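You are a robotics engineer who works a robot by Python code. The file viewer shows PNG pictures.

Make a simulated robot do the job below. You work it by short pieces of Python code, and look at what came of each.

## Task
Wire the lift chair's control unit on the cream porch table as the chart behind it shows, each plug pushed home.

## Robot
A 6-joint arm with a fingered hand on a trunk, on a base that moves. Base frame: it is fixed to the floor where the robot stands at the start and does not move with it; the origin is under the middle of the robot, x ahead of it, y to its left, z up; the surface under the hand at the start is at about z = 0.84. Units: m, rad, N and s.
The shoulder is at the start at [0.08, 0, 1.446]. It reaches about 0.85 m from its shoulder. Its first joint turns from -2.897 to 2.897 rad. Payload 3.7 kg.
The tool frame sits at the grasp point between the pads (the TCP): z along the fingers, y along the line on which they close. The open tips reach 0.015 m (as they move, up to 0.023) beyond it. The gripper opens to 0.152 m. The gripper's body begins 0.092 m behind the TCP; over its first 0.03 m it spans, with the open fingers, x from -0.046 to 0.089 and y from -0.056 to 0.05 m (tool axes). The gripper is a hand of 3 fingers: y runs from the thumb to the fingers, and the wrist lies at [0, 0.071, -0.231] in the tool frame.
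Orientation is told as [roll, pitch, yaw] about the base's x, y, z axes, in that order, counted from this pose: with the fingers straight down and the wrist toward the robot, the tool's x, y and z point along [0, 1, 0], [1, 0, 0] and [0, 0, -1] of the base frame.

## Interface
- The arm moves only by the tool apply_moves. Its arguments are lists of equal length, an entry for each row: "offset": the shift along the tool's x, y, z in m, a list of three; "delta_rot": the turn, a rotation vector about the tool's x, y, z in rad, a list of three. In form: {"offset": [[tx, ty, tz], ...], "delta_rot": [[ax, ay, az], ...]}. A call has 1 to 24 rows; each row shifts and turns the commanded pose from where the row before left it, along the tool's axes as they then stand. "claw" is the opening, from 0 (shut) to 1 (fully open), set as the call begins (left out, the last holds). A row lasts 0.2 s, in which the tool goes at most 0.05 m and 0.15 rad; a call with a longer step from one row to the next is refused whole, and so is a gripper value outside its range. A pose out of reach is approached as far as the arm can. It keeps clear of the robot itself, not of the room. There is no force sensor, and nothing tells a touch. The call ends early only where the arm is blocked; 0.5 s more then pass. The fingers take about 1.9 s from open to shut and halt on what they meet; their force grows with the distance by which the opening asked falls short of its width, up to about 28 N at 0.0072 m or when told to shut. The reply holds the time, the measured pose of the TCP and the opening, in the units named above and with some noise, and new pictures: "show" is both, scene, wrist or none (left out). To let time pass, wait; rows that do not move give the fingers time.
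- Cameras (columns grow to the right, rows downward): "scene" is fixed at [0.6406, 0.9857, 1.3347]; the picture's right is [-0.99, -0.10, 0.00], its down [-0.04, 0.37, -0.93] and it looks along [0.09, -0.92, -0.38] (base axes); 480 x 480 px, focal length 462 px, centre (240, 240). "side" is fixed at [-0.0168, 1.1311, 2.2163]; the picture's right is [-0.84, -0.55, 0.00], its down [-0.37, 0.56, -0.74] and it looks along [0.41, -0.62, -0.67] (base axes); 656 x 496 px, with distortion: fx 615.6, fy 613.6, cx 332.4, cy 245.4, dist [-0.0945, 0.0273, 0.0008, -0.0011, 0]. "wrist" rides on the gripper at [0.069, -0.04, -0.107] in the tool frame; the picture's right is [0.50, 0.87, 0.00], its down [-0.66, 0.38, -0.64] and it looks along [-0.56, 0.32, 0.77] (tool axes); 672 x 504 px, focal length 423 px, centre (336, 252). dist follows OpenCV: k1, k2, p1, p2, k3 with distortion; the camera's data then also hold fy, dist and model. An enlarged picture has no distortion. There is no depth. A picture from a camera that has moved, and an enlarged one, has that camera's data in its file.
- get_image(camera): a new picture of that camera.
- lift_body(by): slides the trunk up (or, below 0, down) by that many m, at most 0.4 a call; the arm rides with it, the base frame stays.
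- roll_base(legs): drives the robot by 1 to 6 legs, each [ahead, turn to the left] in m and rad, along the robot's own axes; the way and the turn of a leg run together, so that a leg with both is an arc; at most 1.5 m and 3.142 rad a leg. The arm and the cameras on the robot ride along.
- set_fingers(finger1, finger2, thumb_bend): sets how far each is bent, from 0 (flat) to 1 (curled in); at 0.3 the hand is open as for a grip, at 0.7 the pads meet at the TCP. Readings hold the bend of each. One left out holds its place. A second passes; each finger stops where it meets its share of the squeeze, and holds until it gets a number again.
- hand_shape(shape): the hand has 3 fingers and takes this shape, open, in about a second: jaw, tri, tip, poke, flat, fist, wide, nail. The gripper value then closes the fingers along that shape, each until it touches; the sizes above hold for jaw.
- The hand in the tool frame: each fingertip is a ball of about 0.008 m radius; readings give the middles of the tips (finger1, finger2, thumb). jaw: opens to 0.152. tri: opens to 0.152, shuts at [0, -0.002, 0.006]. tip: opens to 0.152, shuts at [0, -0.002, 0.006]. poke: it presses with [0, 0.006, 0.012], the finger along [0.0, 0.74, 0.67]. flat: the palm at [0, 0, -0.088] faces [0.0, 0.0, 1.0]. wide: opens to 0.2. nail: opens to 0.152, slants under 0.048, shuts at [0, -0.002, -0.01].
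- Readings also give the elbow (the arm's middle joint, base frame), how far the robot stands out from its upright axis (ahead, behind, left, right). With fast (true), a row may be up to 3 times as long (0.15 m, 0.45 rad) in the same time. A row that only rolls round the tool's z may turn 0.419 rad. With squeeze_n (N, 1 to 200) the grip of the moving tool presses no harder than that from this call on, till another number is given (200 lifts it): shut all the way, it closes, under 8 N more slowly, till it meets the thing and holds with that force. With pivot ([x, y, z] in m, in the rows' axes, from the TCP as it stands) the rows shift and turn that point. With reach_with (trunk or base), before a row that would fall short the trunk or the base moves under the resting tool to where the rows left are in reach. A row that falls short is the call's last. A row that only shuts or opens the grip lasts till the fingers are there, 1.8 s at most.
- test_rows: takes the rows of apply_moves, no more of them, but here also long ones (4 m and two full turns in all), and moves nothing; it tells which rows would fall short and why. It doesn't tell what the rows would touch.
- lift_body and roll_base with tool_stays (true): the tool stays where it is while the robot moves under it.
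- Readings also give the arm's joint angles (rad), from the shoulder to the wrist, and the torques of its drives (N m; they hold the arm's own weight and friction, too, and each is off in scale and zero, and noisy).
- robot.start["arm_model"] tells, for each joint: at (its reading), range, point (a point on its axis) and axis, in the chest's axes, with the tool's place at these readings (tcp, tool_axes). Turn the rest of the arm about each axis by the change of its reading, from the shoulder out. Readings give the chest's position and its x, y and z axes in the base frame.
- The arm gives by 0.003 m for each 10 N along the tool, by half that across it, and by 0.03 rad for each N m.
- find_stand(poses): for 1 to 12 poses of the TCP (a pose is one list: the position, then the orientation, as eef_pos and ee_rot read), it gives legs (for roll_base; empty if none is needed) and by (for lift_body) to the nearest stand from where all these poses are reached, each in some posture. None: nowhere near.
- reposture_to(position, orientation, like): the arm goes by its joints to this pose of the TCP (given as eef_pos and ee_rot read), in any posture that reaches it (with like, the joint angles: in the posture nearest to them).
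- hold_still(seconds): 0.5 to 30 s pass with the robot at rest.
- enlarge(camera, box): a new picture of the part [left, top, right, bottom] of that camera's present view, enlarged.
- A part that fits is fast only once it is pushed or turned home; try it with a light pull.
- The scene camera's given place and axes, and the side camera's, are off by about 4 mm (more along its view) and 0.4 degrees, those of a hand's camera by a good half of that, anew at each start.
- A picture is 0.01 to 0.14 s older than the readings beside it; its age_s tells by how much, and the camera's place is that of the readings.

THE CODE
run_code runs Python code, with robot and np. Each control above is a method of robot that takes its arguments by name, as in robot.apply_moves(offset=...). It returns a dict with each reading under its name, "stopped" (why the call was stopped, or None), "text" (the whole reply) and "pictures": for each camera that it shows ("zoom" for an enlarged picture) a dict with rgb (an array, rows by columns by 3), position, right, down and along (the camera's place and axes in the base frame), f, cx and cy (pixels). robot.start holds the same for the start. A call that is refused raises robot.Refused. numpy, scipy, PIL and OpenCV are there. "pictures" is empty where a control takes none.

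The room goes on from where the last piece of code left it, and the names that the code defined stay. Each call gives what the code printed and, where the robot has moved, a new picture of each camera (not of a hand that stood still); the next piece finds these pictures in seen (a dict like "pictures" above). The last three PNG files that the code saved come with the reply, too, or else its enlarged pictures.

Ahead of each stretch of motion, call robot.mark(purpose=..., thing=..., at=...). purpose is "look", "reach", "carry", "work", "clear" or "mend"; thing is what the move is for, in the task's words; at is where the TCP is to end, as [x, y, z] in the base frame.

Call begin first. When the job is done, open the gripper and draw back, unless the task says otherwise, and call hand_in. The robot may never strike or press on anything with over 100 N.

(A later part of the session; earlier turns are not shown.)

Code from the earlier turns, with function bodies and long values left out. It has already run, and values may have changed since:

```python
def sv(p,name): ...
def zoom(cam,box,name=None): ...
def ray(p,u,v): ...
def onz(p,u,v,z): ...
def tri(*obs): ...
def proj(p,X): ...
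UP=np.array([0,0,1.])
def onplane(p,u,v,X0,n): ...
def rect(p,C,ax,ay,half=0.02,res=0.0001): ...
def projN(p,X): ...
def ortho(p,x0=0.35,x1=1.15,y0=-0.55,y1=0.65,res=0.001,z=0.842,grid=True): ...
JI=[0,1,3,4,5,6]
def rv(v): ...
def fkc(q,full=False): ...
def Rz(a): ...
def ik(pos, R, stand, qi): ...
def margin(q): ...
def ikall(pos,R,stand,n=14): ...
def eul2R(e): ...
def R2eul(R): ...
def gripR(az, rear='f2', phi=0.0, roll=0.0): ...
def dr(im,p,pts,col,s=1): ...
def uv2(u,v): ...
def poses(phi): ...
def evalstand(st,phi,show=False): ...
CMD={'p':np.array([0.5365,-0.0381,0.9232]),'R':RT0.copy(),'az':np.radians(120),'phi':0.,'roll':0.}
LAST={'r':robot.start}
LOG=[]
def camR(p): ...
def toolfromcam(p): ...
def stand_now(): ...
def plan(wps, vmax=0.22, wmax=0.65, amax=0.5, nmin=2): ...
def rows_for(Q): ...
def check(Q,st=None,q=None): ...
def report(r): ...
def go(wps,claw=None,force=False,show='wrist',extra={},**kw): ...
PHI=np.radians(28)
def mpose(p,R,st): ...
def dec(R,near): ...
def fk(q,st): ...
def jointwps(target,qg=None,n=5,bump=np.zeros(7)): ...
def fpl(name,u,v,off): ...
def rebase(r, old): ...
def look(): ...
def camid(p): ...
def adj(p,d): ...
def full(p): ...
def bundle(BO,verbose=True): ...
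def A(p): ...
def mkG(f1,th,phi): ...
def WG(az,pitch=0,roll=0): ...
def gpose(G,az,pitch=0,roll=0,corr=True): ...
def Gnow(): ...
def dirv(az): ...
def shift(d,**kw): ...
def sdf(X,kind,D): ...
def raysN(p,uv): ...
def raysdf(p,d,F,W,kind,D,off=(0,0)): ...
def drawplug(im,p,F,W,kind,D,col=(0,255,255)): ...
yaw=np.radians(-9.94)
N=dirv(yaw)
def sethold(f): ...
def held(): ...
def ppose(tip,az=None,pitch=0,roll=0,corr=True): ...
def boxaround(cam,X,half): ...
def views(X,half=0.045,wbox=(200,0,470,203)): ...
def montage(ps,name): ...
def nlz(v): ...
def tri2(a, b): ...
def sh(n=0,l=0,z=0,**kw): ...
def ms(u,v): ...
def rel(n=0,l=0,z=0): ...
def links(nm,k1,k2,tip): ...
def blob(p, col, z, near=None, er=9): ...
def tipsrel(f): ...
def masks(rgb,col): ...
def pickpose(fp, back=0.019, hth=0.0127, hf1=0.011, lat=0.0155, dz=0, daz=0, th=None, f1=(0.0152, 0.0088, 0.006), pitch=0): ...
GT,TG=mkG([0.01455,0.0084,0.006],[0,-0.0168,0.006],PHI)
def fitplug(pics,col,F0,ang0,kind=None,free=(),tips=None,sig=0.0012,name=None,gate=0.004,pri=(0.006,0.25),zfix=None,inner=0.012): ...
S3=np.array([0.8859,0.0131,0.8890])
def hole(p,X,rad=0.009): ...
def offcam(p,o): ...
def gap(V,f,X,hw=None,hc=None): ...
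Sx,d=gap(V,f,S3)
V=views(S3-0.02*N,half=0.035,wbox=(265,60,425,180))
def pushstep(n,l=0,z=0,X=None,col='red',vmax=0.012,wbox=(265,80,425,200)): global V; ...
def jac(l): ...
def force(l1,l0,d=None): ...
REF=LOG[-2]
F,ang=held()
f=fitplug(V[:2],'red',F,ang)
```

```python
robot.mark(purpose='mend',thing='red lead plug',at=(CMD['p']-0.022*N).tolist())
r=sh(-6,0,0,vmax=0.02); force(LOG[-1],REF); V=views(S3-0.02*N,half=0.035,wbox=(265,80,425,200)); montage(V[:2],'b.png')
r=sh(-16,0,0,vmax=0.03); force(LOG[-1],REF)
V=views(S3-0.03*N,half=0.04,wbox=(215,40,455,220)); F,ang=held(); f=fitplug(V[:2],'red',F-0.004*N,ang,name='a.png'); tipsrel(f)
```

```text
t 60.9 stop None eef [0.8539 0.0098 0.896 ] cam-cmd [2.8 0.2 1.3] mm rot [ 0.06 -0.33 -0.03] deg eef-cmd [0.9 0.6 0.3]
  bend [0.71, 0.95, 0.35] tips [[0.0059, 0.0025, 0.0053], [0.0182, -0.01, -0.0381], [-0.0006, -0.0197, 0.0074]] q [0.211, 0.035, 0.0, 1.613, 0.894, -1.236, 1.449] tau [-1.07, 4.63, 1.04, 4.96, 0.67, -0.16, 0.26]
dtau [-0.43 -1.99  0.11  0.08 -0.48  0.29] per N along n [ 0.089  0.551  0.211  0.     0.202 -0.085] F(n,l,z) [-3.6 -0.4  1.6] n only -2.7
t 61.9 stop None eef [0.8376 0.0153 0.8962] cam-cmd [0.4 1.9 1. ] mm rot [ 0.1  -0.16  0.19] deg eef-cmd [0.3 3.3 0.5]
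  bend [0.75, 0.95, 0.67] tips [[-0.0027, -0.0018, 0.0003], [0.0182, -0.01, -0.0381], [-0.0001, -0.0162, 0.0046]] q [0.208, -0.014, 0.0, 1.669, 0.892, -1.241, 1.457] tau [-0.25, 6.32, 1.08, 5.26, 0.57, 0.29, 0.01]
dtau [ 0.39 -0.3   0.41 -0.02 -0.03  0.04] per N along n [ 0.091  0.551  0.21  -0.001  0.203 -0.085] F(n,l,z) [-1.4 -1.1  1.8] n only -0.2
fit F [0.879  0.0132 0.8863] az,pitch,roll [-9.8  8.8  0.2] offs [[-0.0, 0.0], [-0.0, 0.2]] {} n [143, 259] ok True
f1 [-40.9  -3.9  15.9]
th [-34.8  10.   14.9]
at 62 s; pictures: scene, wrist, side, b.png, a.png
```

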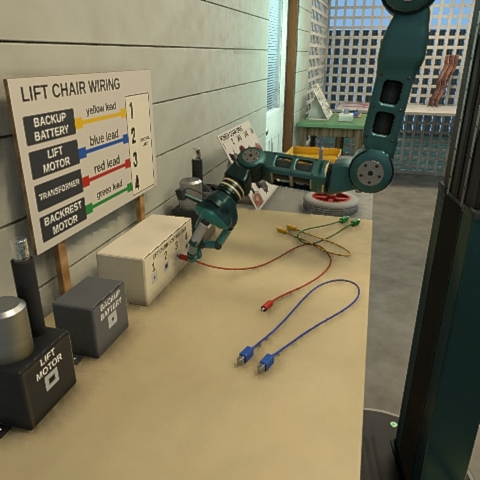

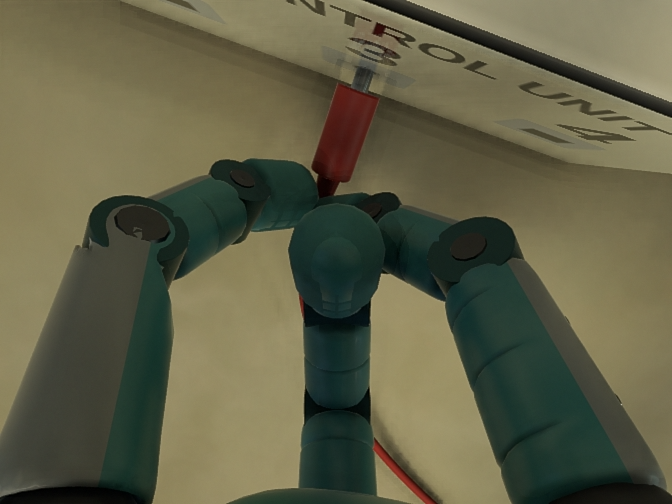

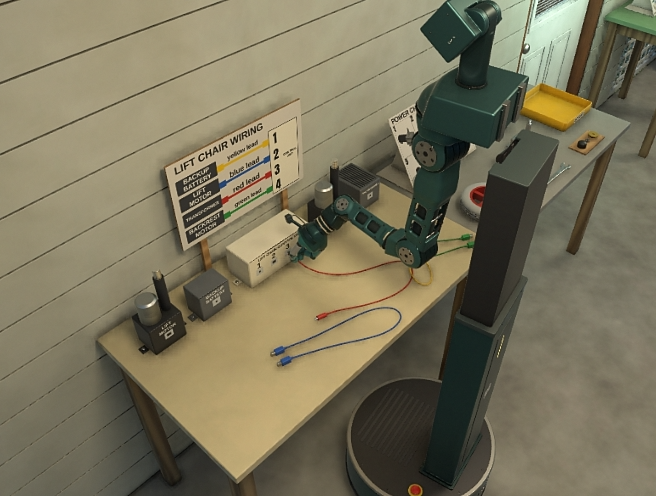

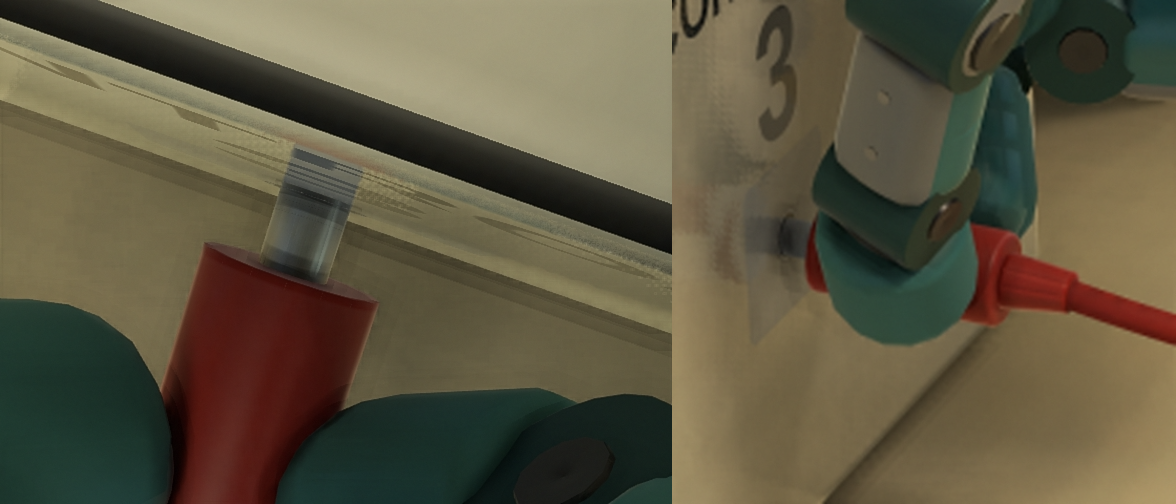

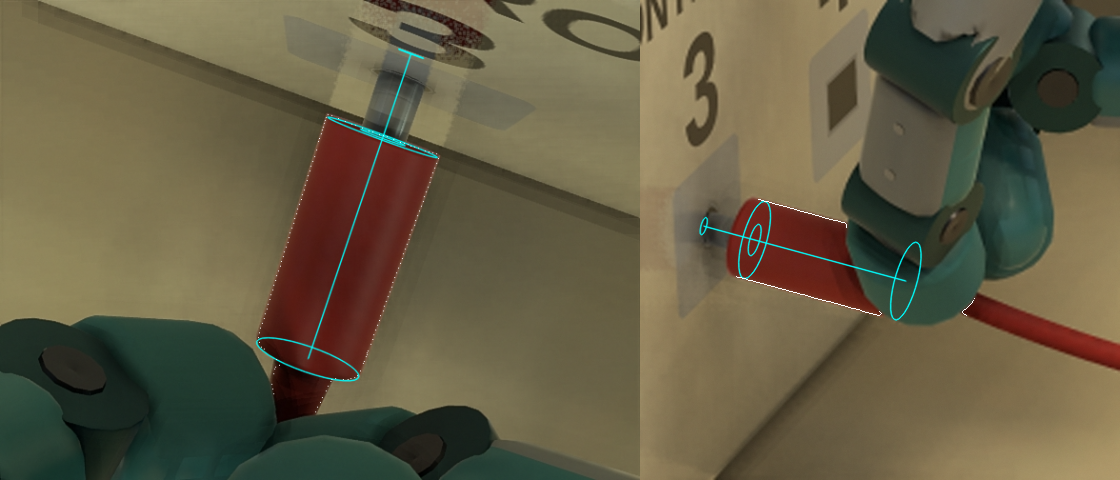

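```python
fh=f
r=robot.set_fingers(finger1=0.61,thumb_bend=0.585); report(r); look()
GTB,TGB=GT.copy(),TG.copy()
GTC,TGC=mkG([0.0108,0.00625,0.006],[0,-0.0125,0.0005],PHI)
GT,TG=GTC,TGC
J=fh['F']-0.0375*fh['W'][:,0]+0.0025*fh['W'][:,2]; print(J)
robot.mark(purpose='reach',thing='red lead plug',at=gpose(J,yaw)[0].tolist())
t1=gpose(J+0.010*UP,yaw+0.05,0.02); t2=gpose(J,yaw,0.04); print(np.degrees(t2[1:]),check(plan([t1,t2])))
r=go([t1,t2],vmax=0.04,wmax=0.4)
V=views(S3-0.025*N,half=0.04,wbox=(215,40,455,220)); f=fitplug(V[:2],'red',fh['F'],fh['ang'],name='a.png',sig=0.002); tipsrel(f)
```

```text
t 63.1 stop None eef [0.838  0.0148 0.8964] eef-cmd [0.7 2.8 0.7]
  bend [0.61, 0.95, 0.59] tips [[0.0226, 0.0122, 0.0059], [0.0182, -0.01, -0.0381], [0.0, -0.0237, 0.0004]] q [0.209, -0.012, 0.0, 1.669, 0.892, -1.241, 1.457] tau [-0.21, 5.39, 1.04, 5.48, 0.54, 0.33, 0.0]
cam-cmd [0.8 1.4 1.2] rot [ 0.11 -0.17  0.17]
[0.8421 0.0196 0.8831]
[-17.3371  30.9354 -12.4664] {'n': 7, 'margin': 0.783, 'err': 0.0, 'jump': 0.21, 'q': array([-0.17, -0.11,  1.69,  0.14, -0.66,  2.22])}
t 65.2 stop None eef [0.8335 0.0208 0.8816] cam-cmd [0.2 0.4 0.1] mm rot [0.05 0.16 0.25] deg eef-cmd [-1.   0.7  0.1]
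  bend [0.61, 0.95, 0.59] tips [[0.0218, 0.0131, 0.0062], [0.0182, -0.01, -0.0381], [0.0, -0.0237, 0.0004]] q [-0.185, -0.112, 0.0, 1.693, 0.131, -0.661, 2.234] tau [-0.76, 5.34, 0.86, 5.95, -0.09, 0.88, -0.09]
fit F [0.8797 0.0138 0.8872] az,pitch,roll [-9.9  8.3  0.2] offs [[-0.0, 0.0], [0.1, -0.2]] {} n [137, 147] ok True
f1 [-34.  -24.2   5.2]
th [-32.8  18.6   0.2]
at 65 s; pictures: scene, wrist, side, a.png
```

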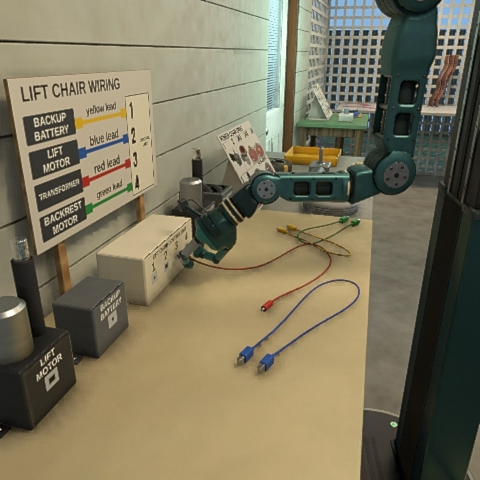

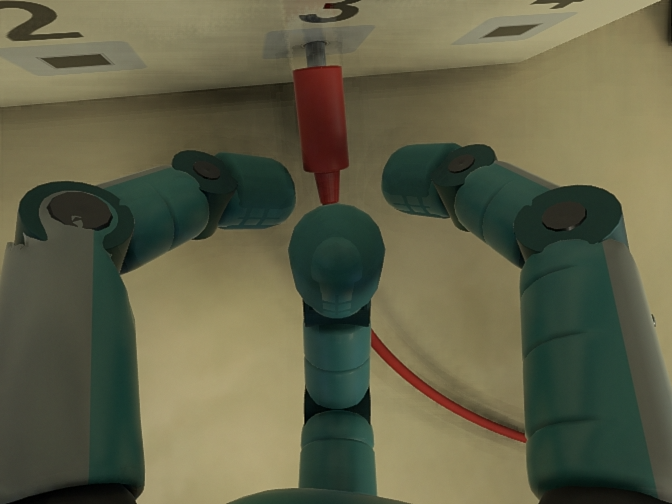

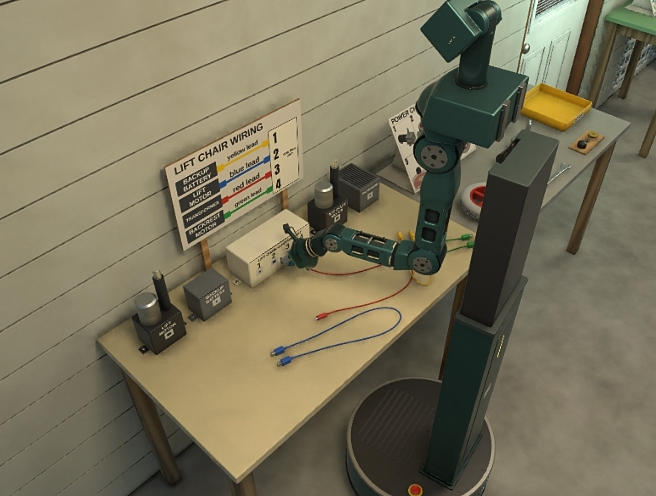

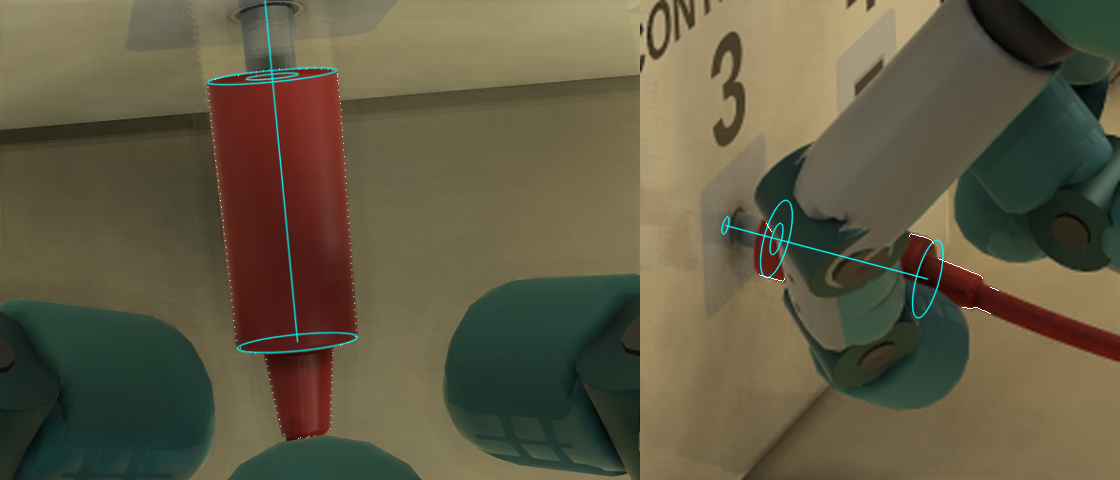

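```python
r=sh(0.5,2,0.8,vmax=0.02,nmin=1); REF=LOG[-1]
r=robot.set_fingers(finger1=0.72,thumb_bend=0.68); report(r); look()
V=views(S3-0.025*N,half=0.04,wbox=(215,40,455,220)); f=fitplug(V[:2],'red',f['F'],f['ang'],name='a.png',sig=0.002); tipsrel(f); force(LOG[-1],REF)
```

```text
t 65.9 stop None eef [0.834  0.0245 0.8819] cam-cmd [-0.7  1.2  0.4] mm rot [-0.02  0.21 -0.06] deg eef-cmd [-1.4  2.5 -0.4]
  bend [0.61, 0.95, 0.59] tips [[0.0218, 0.0131, 0.0062], [0.0182, -0.01, -0.0381], [0.0, -0.0237, 0.0004]] q [-0.199, -0.108, 0.0, 1.693, 0.106, -0.663, 2.265] tau [-0.75, 4.74, 1.38, 5.89, -0.18, 0.82, -0.09]
t 67.1 stop None eef [0.8343 0.024  0.8817] eef-cmd [-1.1  2.  -0.6]
  bend [0.69, 0.95, 0.68] tips [[0.009, 0.0051, 0.0058], [0.0182, -0.01, -0.0381], [0.0001, -0.0083, -0.0008]] q [-0.197, -0.108, 0.0, 1.691, 0.105, -0.661, 2.265] tau [-0.61, 4.16, 0.75, 5.69, -0.12, 0.68, 0.13]
cam-cmd [-0.4  0.8  0.2] rot [-0.08  0.22 -0.09]
fit F [0.8785 0.0139 0.8878] az,pitch,roll [-9.3  7.5  0.2] offs [[-0.0, -0.0], [2.2, -0.1]] {} n [136, 190] ok True
f1 [-38.7  -8.4  -0.6]
th [-40.4   8.8   1.1]
dtau [ 0.14 -0.58 -0.2   0.06 -0.14  0.22] per N along n [ 0.094  0.526  0.205 -0.068  0.175 -0.065] F(n,l,z) [-1.1  0.2 -0.1] n only -1.3
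at 67 s; pictures: scene, wrist, side, a.png
```

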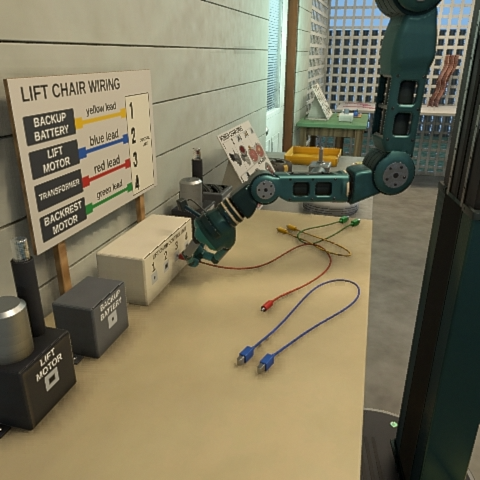

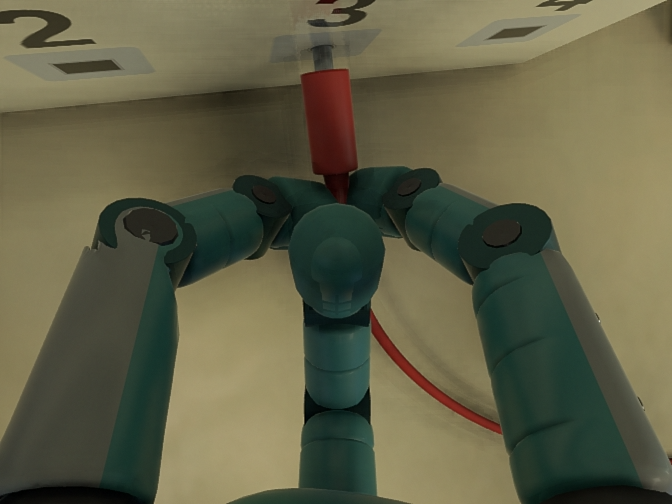

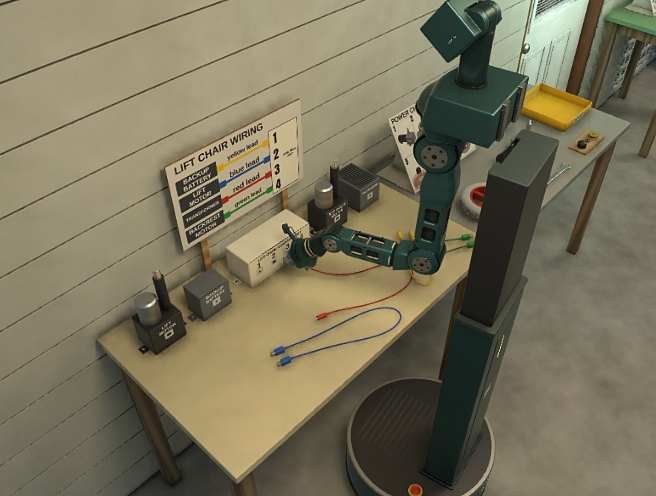

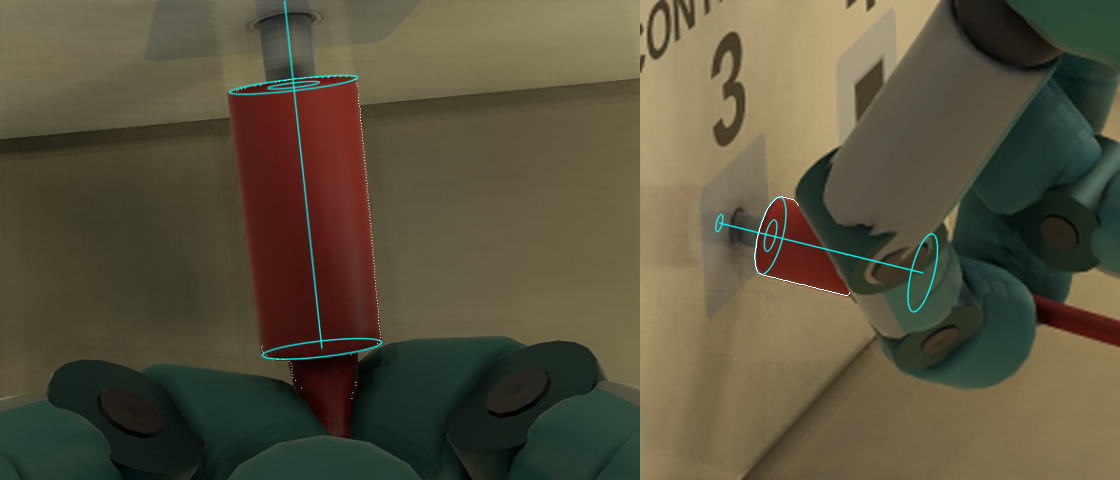

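```python
robot.mark(purpose='work',thing='red lead plug into socket 3',at=(CMD['p']+0.012*N+0.0045*UP).tolist())
p0=LAST['p'].copy(); r=go([rel(1.5,-0.3,4),rel(8,-0.5,4.5)],vmax=0.015); print('moved',nlz(LAST['p']-p0).round(1)); force(LOG[-1],REF)
V=views(S3-0.022*N,half=0.035,wbox=(245,45,425,200)); montage(V[:2],'a.png')
```

```text
t 68.4 stop None eef [0.8359 0.0225 0.8848] cam-cmd [-4.9  0.9 -0.6] mm rot [-0.03  0.53 -0.22] deg eef-cmd [-7.2  2.4 -2. ]
  bend [0.69, 0.95, 0.69] tips [[0.009, 0.0051, 0.0058], [0.0182, -0.01, -0.0381], [-0.0004, -0.0053, -0.0023]] q [-0.188, -0.094, 0.0, 1.691, 0.117, -0.684, 2.255] tau [0.91, 10.19, 1.33, 7.99, -0.58, 2.28, -0.79]
moved [ 3.6 -1.1  3.7]
dtau [ 1.66  5.45  2.1  -0.4   1.46 -0.7 ] per N along n [ 0.094  0.525  0.204 -0.067  0.176 -0.065] F(n,l,z) [8.8 0.2 0.2] n only 8.9
at 68 s; pictures: scene, wrist, side, a.png
```

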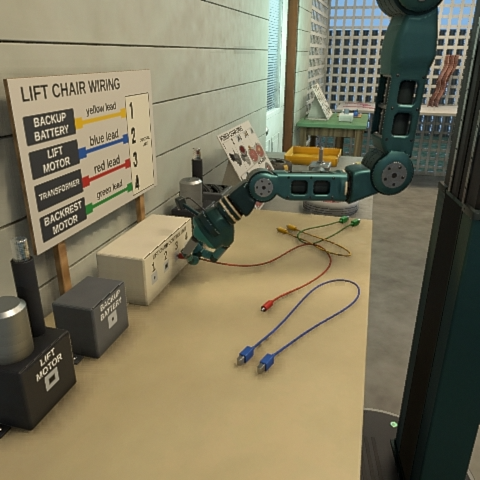

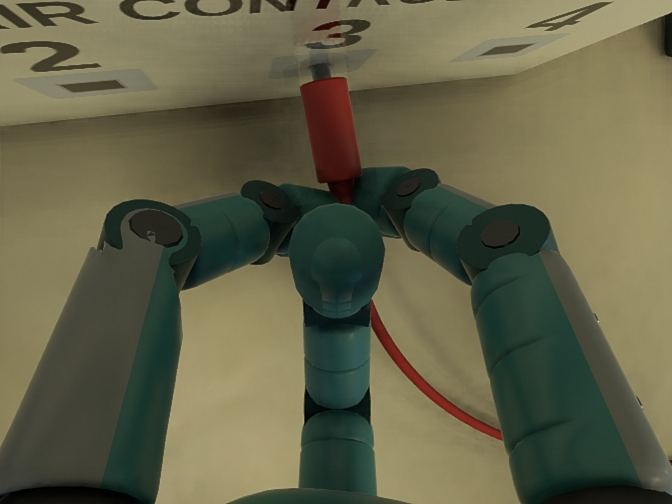

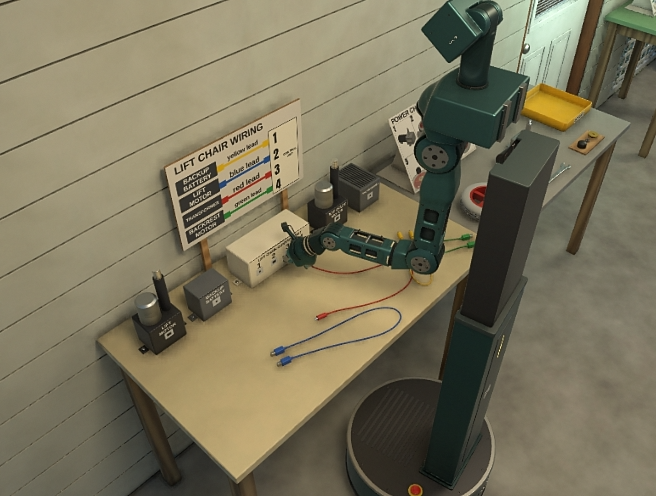

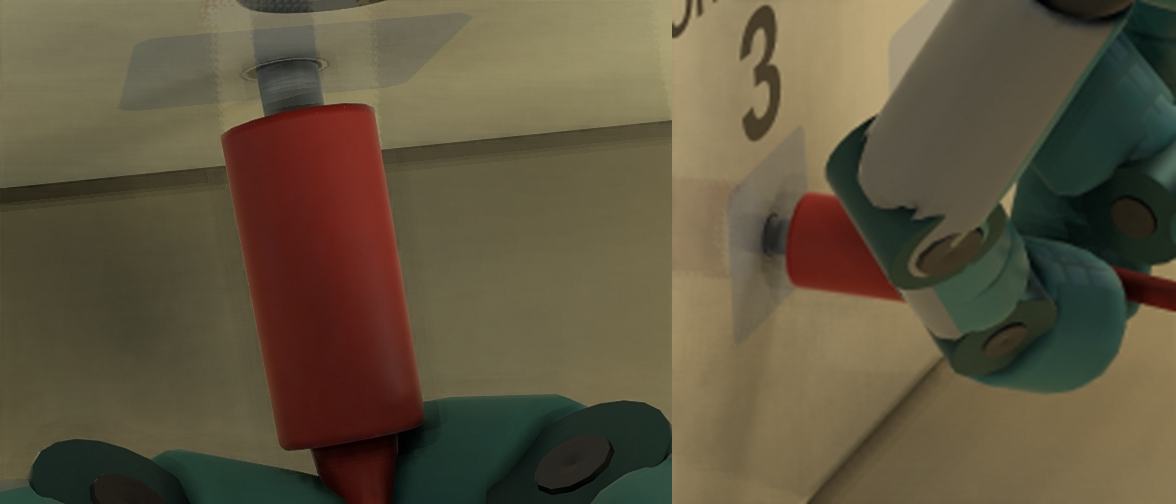

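```python
p0=LAST['p'].copy(); r=sh(8,0.5,0,vmax=0.015); print('moved',nlz(LAST['p']-p0).round(1)); force(LOG[-1],REF)
V=views(S3-0.022*N,half=0.035,wbox=(245,55,425,210)); montage(V[:2],'a.png')
```

```text
t 69.3 stop None eef [0.8414 0.0209 0.8857] cam-cmd [-7.7  0.7 -0.4] mm rot [-0.    0.61 -0.36] deg eef-cmd [-9.7  1.7 -1.1]
  bend [0.69, 0.95, 0.68] tips [[0.009, 0.0051, 0.0058], [0.0182, -0.01, -0.0381], [0.0003, -0.0014, -0.0047]] q [-0.182, -0.079, 0.0, 1.676, 0.12, -0.688, 2.25] tau [1.05, 13.0, 1.51, 9.46, -0.73, 2.82, -1.16]
moved [ 5.2 -0.3  0.2]
dtau [ 1.8   8.26  3.57 -0.55  2.   -1.07] per N along n [ 0.093  0.527  0.205 -0.066  0.177 -0.065] F(n,l,z) [10.3  0.3  2.9] n only 12.8
at 69 s; pictures: scene, wrist, side, a.png
```

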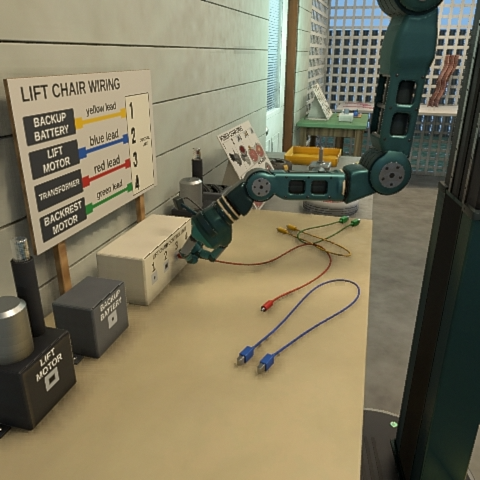

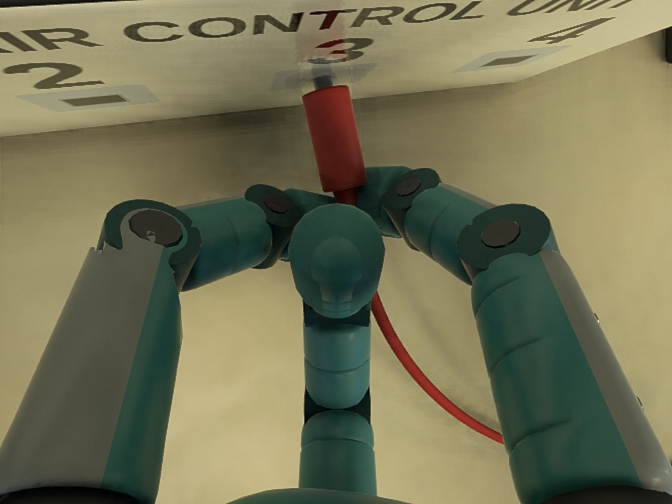

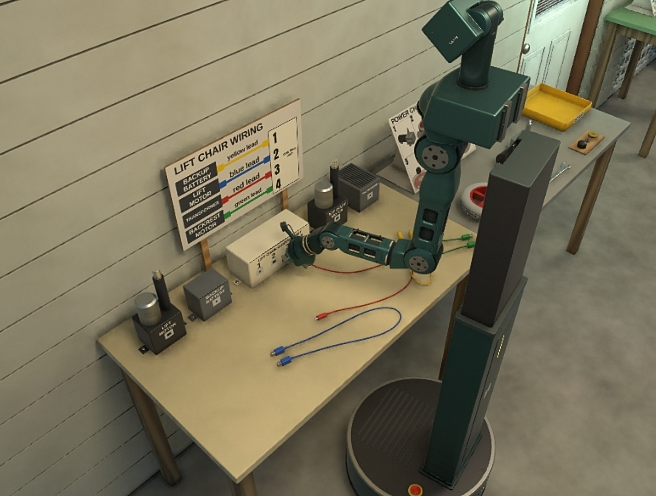

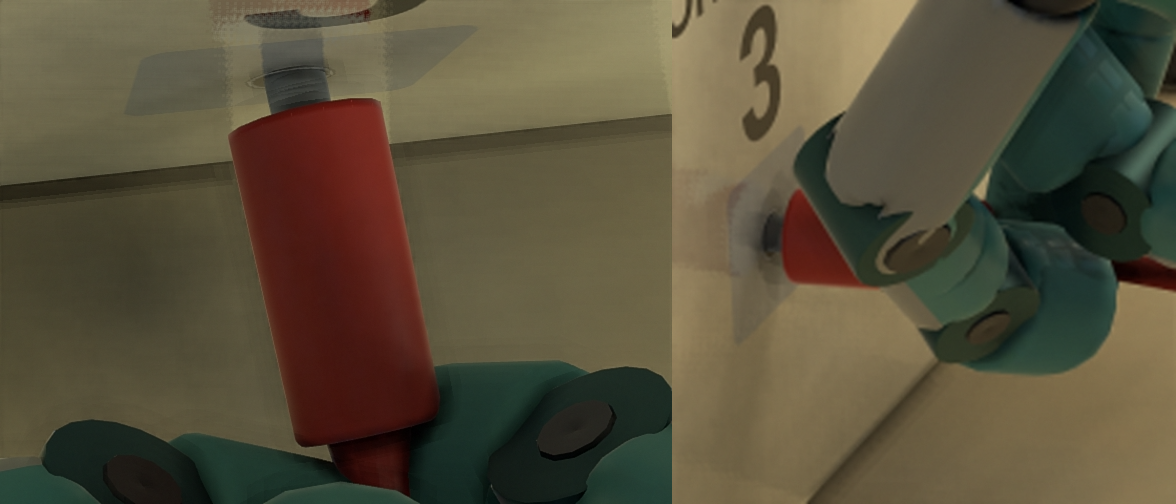

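```python
f=fitplug(V[:2],'red',S3-0.004*N,[yaw+0.05,-0.05,0],sig=0.002,name='b.png'); tipsrel(f); print(nlz(f['F']-S3))
r=sh(-11,0,0,vmax=0.03); force(LOG[-1],REF)
r=robot.set_fingers(finger1=0.635,thumb_bend=0.605); report(r); look()
V=views(S3-0.022*N,half=0.035,wbox=(215,20,455,200)); f=fitplug(V[:2],'red',f['F'],f['ang'],sig=0.002,name='a.png'); tipsrel(f); print(nlz(f['F']-S3))
```

```text
fit F [0.8819 0.0117 0.8895] az,pitch,roll [-5.9 -2.5 -0. ] offs [[-0.0, -0.0], [1.4, -1.2]] {} n [141, 170] ok True
f1 [-33.5  -6.4  -4.9]
th [-40.3   6.4  -0.6]
[-3.7022 -2.0491  0.4838]
t 70.4 stop None eef [0.8407 0.0219 0.8858] cam-cmd [1.7 1.2 2.5] mm rot [-0.    0.15 -0.22] deg eef-cmd [ 0.4  0.8 -1. ]
  bend [0.68, 0.95, 0.68] tips [[0.0085, 0.005, 0.007], [0.0182, -0.01, -0.0381], [0.0003, -0.0029, -0.0019]] q [-0.187, -0.094, 0.0, 1.698, 0.117, -0.682, 2.253] tau [0.23, 4.67, 1.0, 6.95, -0.14, 0.74, -0.11]
dtau [ 0.98 -0.07  1.06  0.04 -0.08 -0.02] per N along n [ 0.094  0.523  0.201 -0.066  0.175 -0.065] F(n,l,z) [-3.2 -0.4  3.6] n only 0.0
t 71.5 stop None eef [0.8388 0.0217 0.8865] eef-cmd [-1.5  0.6 -0.3]
  bend [0.63, 0.95, 0.61] tips [[0.0195, 0.01, 0.0051], [0.0182, -0.01, -0.0381], [0.0005, -0.0213, 0.0004]] q [-0.188, -0.096, 0.0, 1.698, 0.113, -0.681, 2.255] tau [0.24, 4.95, 1.05, 6.12, -0.18, 0.74, -0.03]
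cam-cmd [0.3 0.6 1. ] rot [-0.03  0.07 -0.13]
fit F [0.8812 0.0136 0.8892] az,pitch,roll [-9.6 -3.7  0. ] offs [[-0.0, -0.0], [1.3, -0.4]] {} n [134, 132] ok True
f1 [-31.4 -17.9   2.3]
th [-29.1  18.7  -2. ]
[-4.6986 -0.3541  0.1777]
at 72 s; pictures: scene, wrist, side, b.png, a.png
```

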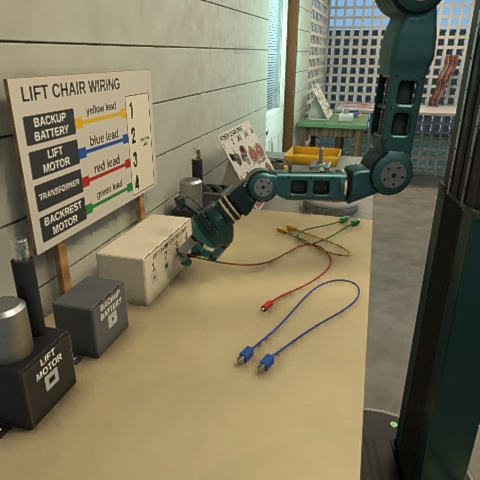

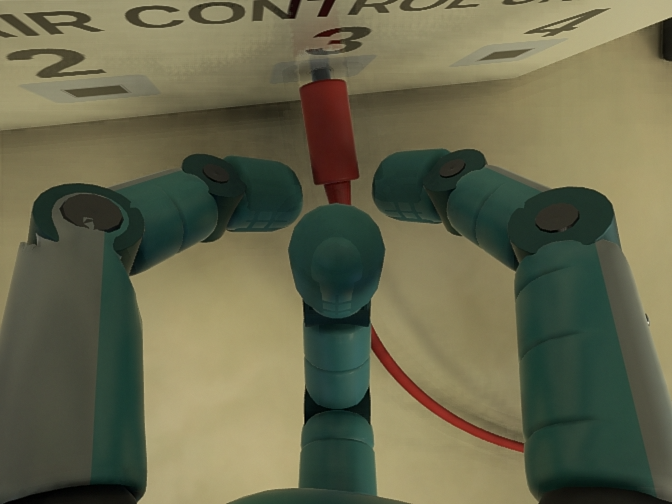

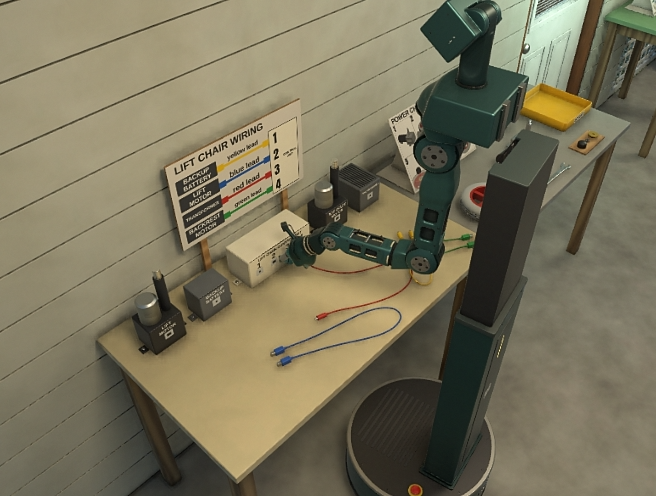

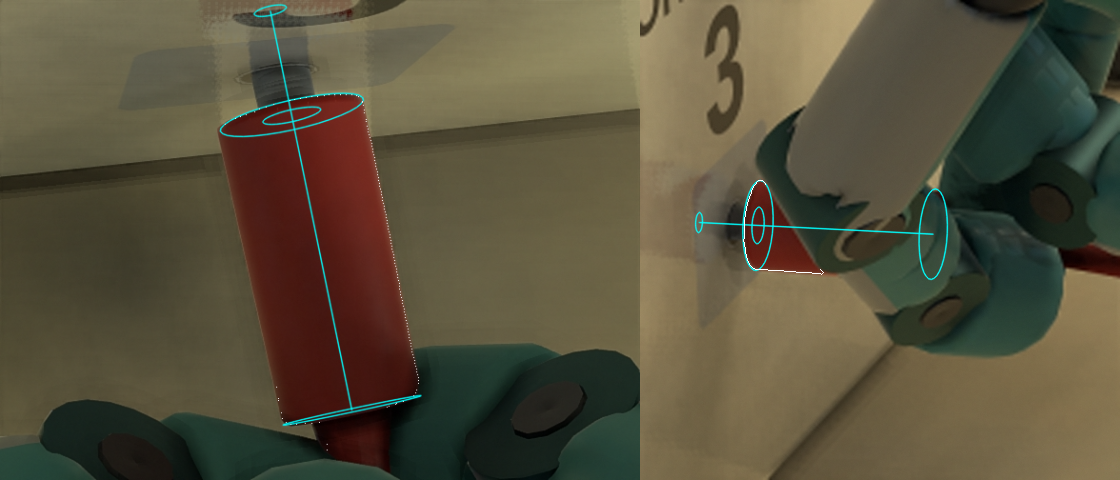

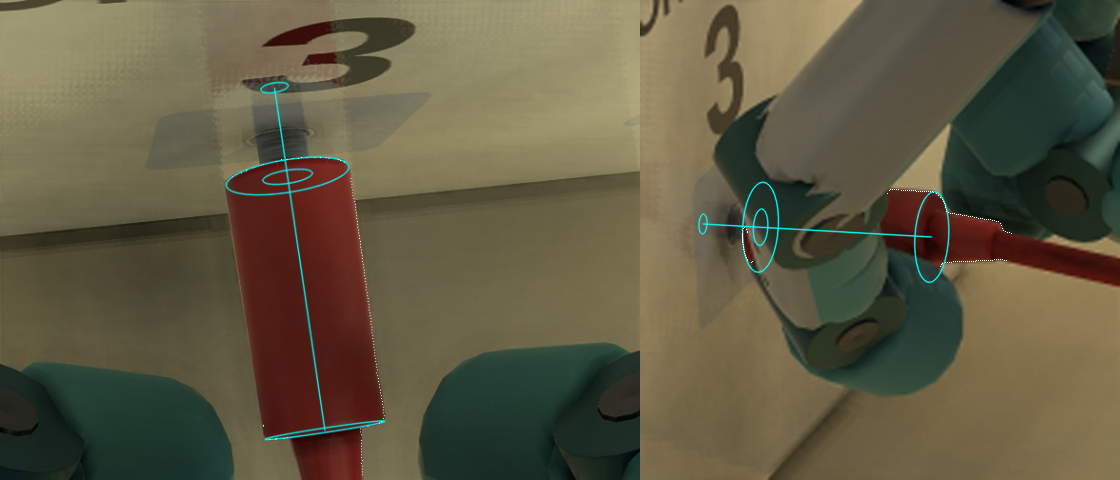

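```python
GTC,TGC=mkG([0.0098,0.0057,0.006],[0,-0.0105,-0.0005],PHI); GT,TG=GTC,TGC
J=f['F']+f['W']@np.array([-0.0375,0,0.0036]); t=gpose(J,yaw-np.radians(3),0.02); print(np.degrees(t[1:]),nlz(t[0]-CMD['p']),check(plan([t])))
r=go([t],vmax=0.02,wmax=0.2); REF=LOG[-1]
r=robot.set_fingers(finger1=0.71,thumb_bend=0.665); report(r); look()
V=views(S3-0.022*N,half=0.035,wbox=(215,40,455,220)); f=fitplug(V[:2],'red',f['F'],f['ang'],sig=0.002,name='a.png'); tipsrel(f); print(nlz(f['F']-S3))
```

```text
[-23.365   30.8706 -15.8262] [-1.6175  0.3967  6.8663] {'n': 3, 'margin': 0.483, 'err': 0.0, 'jump': 0.16, 'q': array([-0.26, -0.06,  1.7 , -0.14, -0.75,  2.52])}
t 72.6 stop None eef [0.8385 0.0237 0.8942] cam-cmd [1.3 0.5 1.5] mm rot [0.06 0.07 0.13] deg eef-cmd [-0.3  1.9  0.6]
  bend [0.63, 0.95, 0.61] tips [[0.0188, 0.0117, 0.0059], [0.0182, -0.01, -0.0381], [-0.0001, -0.0198, 0.0]] q [-0.278, -0.063, 0.0, 1.696, -0.157, -0.749, 2.538] tau [-0.37, 5.75, 1.25, 6.29, -0.44, 0.62, 0.0]
t 73.9 stop None eef [0.8368 0.0241 0.8931] eef-cmd [-2.   2.3 -0.5]
  bend [0.7, 0.95, 0.65] tips [[0.0081, 0.0046, 0.0061], [0.0182, -0.01, -0.0381], [0.0005, -0.0122, -0.0016]] q [-0.276, -0.063, 0.0, 1.696, -0.152, -0.749, 2.534] tau [0.74, 6.5, 1.13, 6.62, -0.53, 0.86, -0.28]
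cam-cmd [0.5 0.7 1.2] rot [0.08 0.2  0.22]
fit F [0.8815 0.0131 0.8901] az,pitch,roll [-10.7  -1.5   0. ] offs [[-0.0, -0.0], [1.2, -1.1]] {} n [142, 129] ok True
f1 [-38.2  -8.5   3.2]
th [-36.3  11.2   5.5]
[-4.3889 -0.7285  1.0687]
at 74 s; pictures: scene, wrist, side, a.png
```

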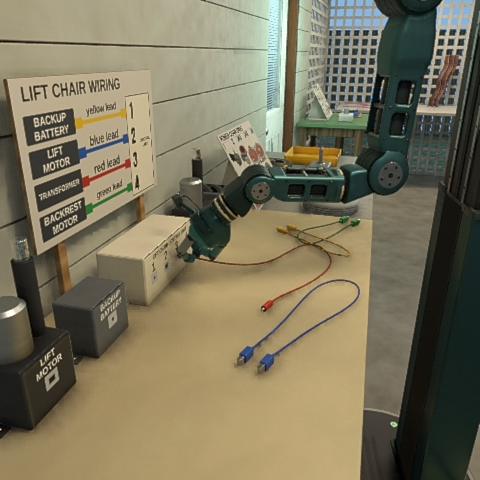

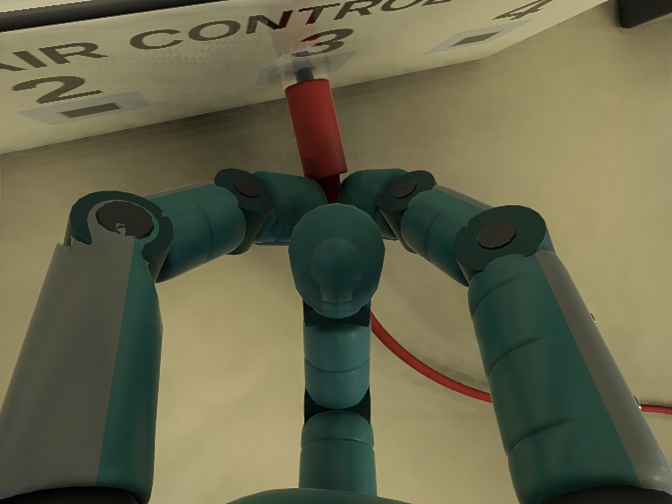

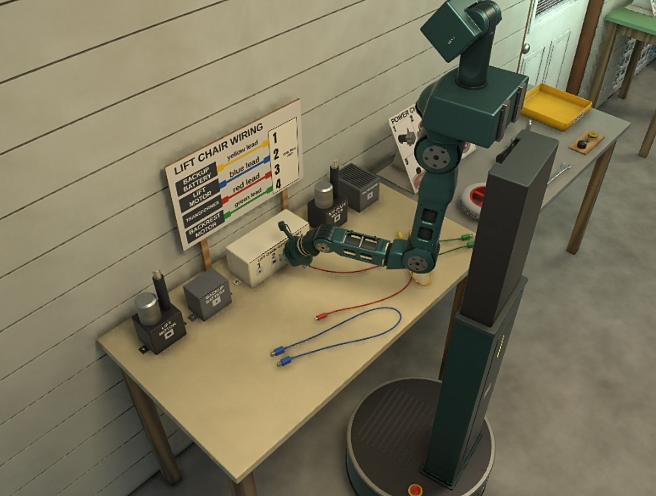

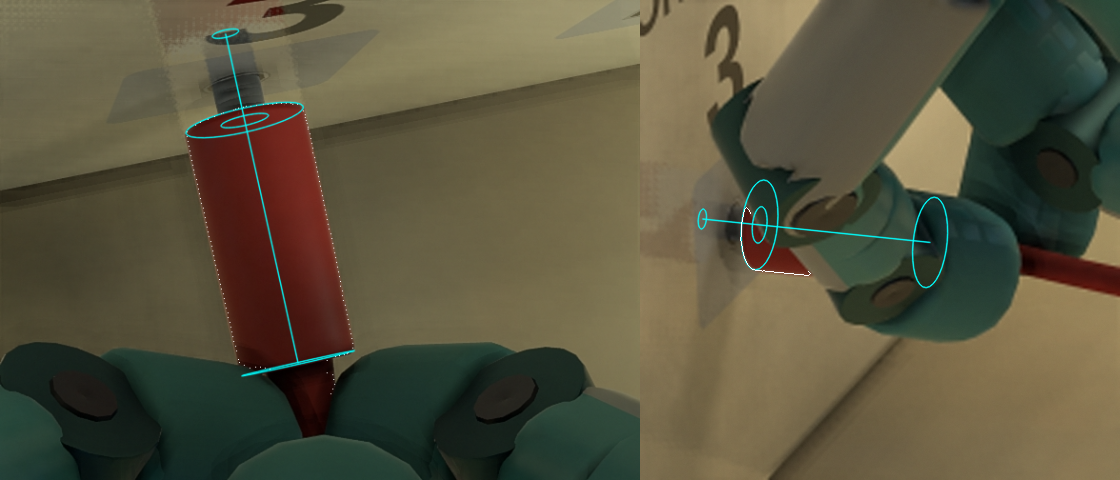

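```python
p0=LAST['p'].copy(); r=go([rel(2,0,-1),rel(12,0,-1)],vmax=0.015); print('moved',nlz(LAST['p']-p0).round(1)); force(LOG[-1],REF)
V=views(S3-0.022*N,half=0.035,wbox=(225,45,425,200)); montage(V[:2],'a.png')
```

```text
t 75.4 stop None eef [0.8441 0.0221 0.8908] cam-cmd [-5.   1.2 -2.9] mm rot [ 0.16  0.68 -0.02] deg eef-cmd [-6.5  2.4 -1.8]
  bend [0.69, 0.95, 0.67] tips [[0.009, 0.0055, 0.0052], [0.0182, -0.01, -0.0381], [0.0, -0.0079, -0.0008]] q [-0.26, -0.037, 0.0, 1.66, -0.134, -0.745, 2.515] tau [0.66, 11.83, 1.28, 9.57, -1.29, 2.69, -1.04]
moved [ 6.5 -0.4 -5.1]
dtau [ 1.03  6.08  3.28 -0.85  2.07 -1.04] per N along n [ 0.094  0.504  0.193 -0.078  0.176 -0.062] F(n,l,z) [9.9 0.  3.4] n only 12.7
at 75 s; pictures: scene, wrist, side, a.png
```

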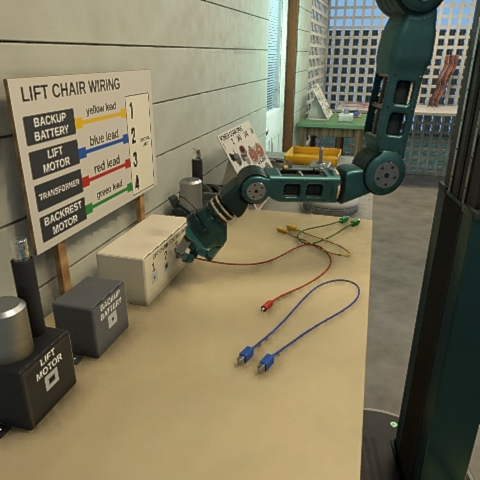

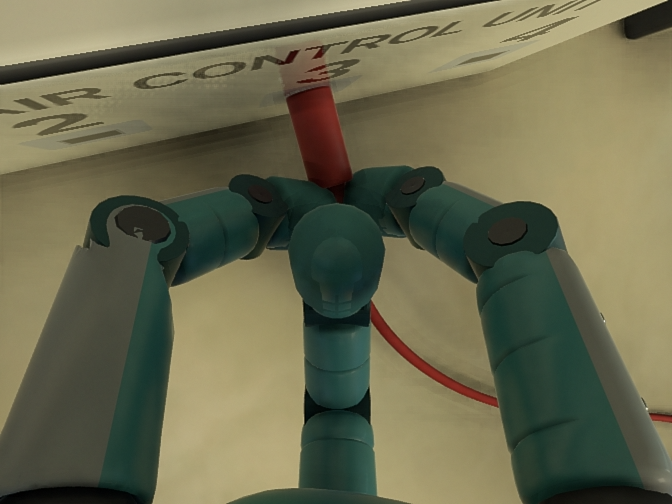

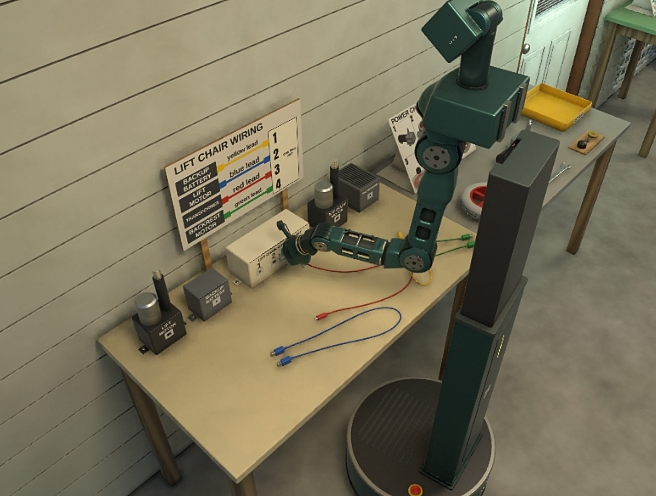

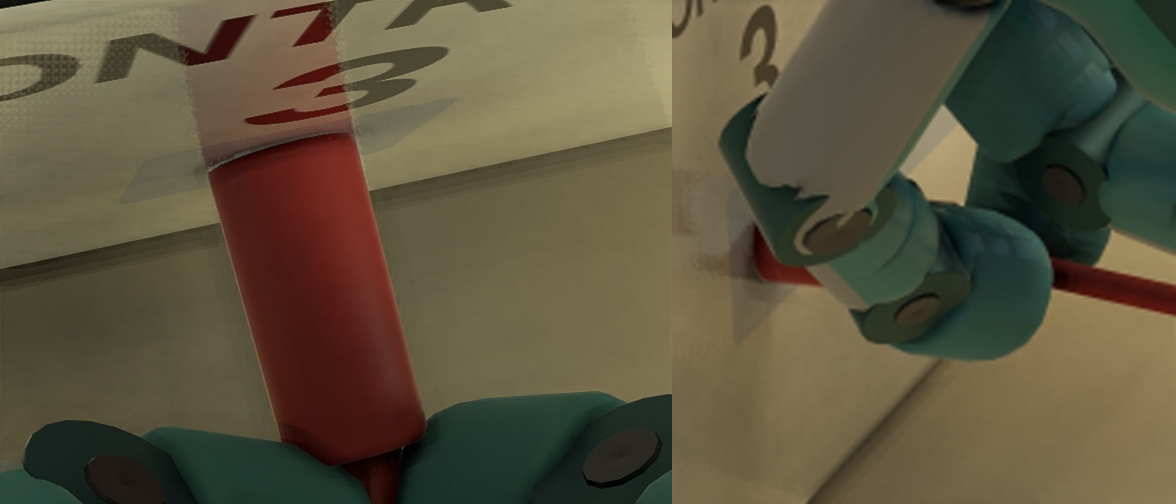

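```python
r=sh(3,0,0.5,vmax=0.015); force(LOG[-1],REF); V1=zoom('wrist',[270,65,350,125])
r=sh(-15,0,0,vmax=0.025); force(LOG[-1],REF); V2=zoom('wrist',[265,45,345,105])
V=views(S3-0.022*N,half=0.035,wbox=(225,35,425,200)); montage([V1,V2],'a.png'); montage(V[:2],'b.png')
```

```text
t 75.9 stop None eef [0.8442 0.0223 0.8912] cam-cmd [-8.1  1.8 -1. ] mm rot [0.2  0.79 0.02] deg eef-cmd [-9.3  3.1 -1.9]
  bend [0.69, 0.95, 0.67] tips [[0.009, 0.0055, 0.0052], [0.0182, -0.01, -0.0381], [0.0, -0.0079, -0.0008]] q [-0.258, -0.035, 0.0, 1.658, -0.129, -0.75, 2.512] tau [2.15, 13.33, 0.92, 10.88, -1.62, 2.96, -1.48]
dtau [ 2.52  7.58  4.59 -1.18  2.34 -1.48] per N along n [ 0.093  0.505  0.194 -0.078  0.177 -0.062] F(n,l,z) [11.  -1.3  5.8] n only 15.8
t 76.9 stop None eef [0.8431 0.0222 0.893 ] cam-cmd [ 5.6 -0.4  1.2] mm rot [ 0.02 -0.15  0.08] deg eef-cmd [ 4.3  0.4 -0.1]
  bend [0.7, 0.95, 0.65] tips [[0.0073, 0.0031, 0.0067], [0.0182, -0.01, -0.0381], [-0.0002, -0.0099, -0.0038]] q [-0.272, -0.058, 0.0, 1.688, -0.152, -0.742, 2.531] tau [-2.11, 3.1, 0.96, 6.19, -0.13, 0.14, 0.32]
dtau [-1.74 -2.65 -0.1   0.31 -0.48  0.32] per N along n [ 0.094  0.498  0.188 -0.079  0.173 -0.061] F(n,l,z) [-6.1  1.1  3. ] n only -3.6
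at 77 s; pictures: scene, wrist, side, a.png, b.png
```

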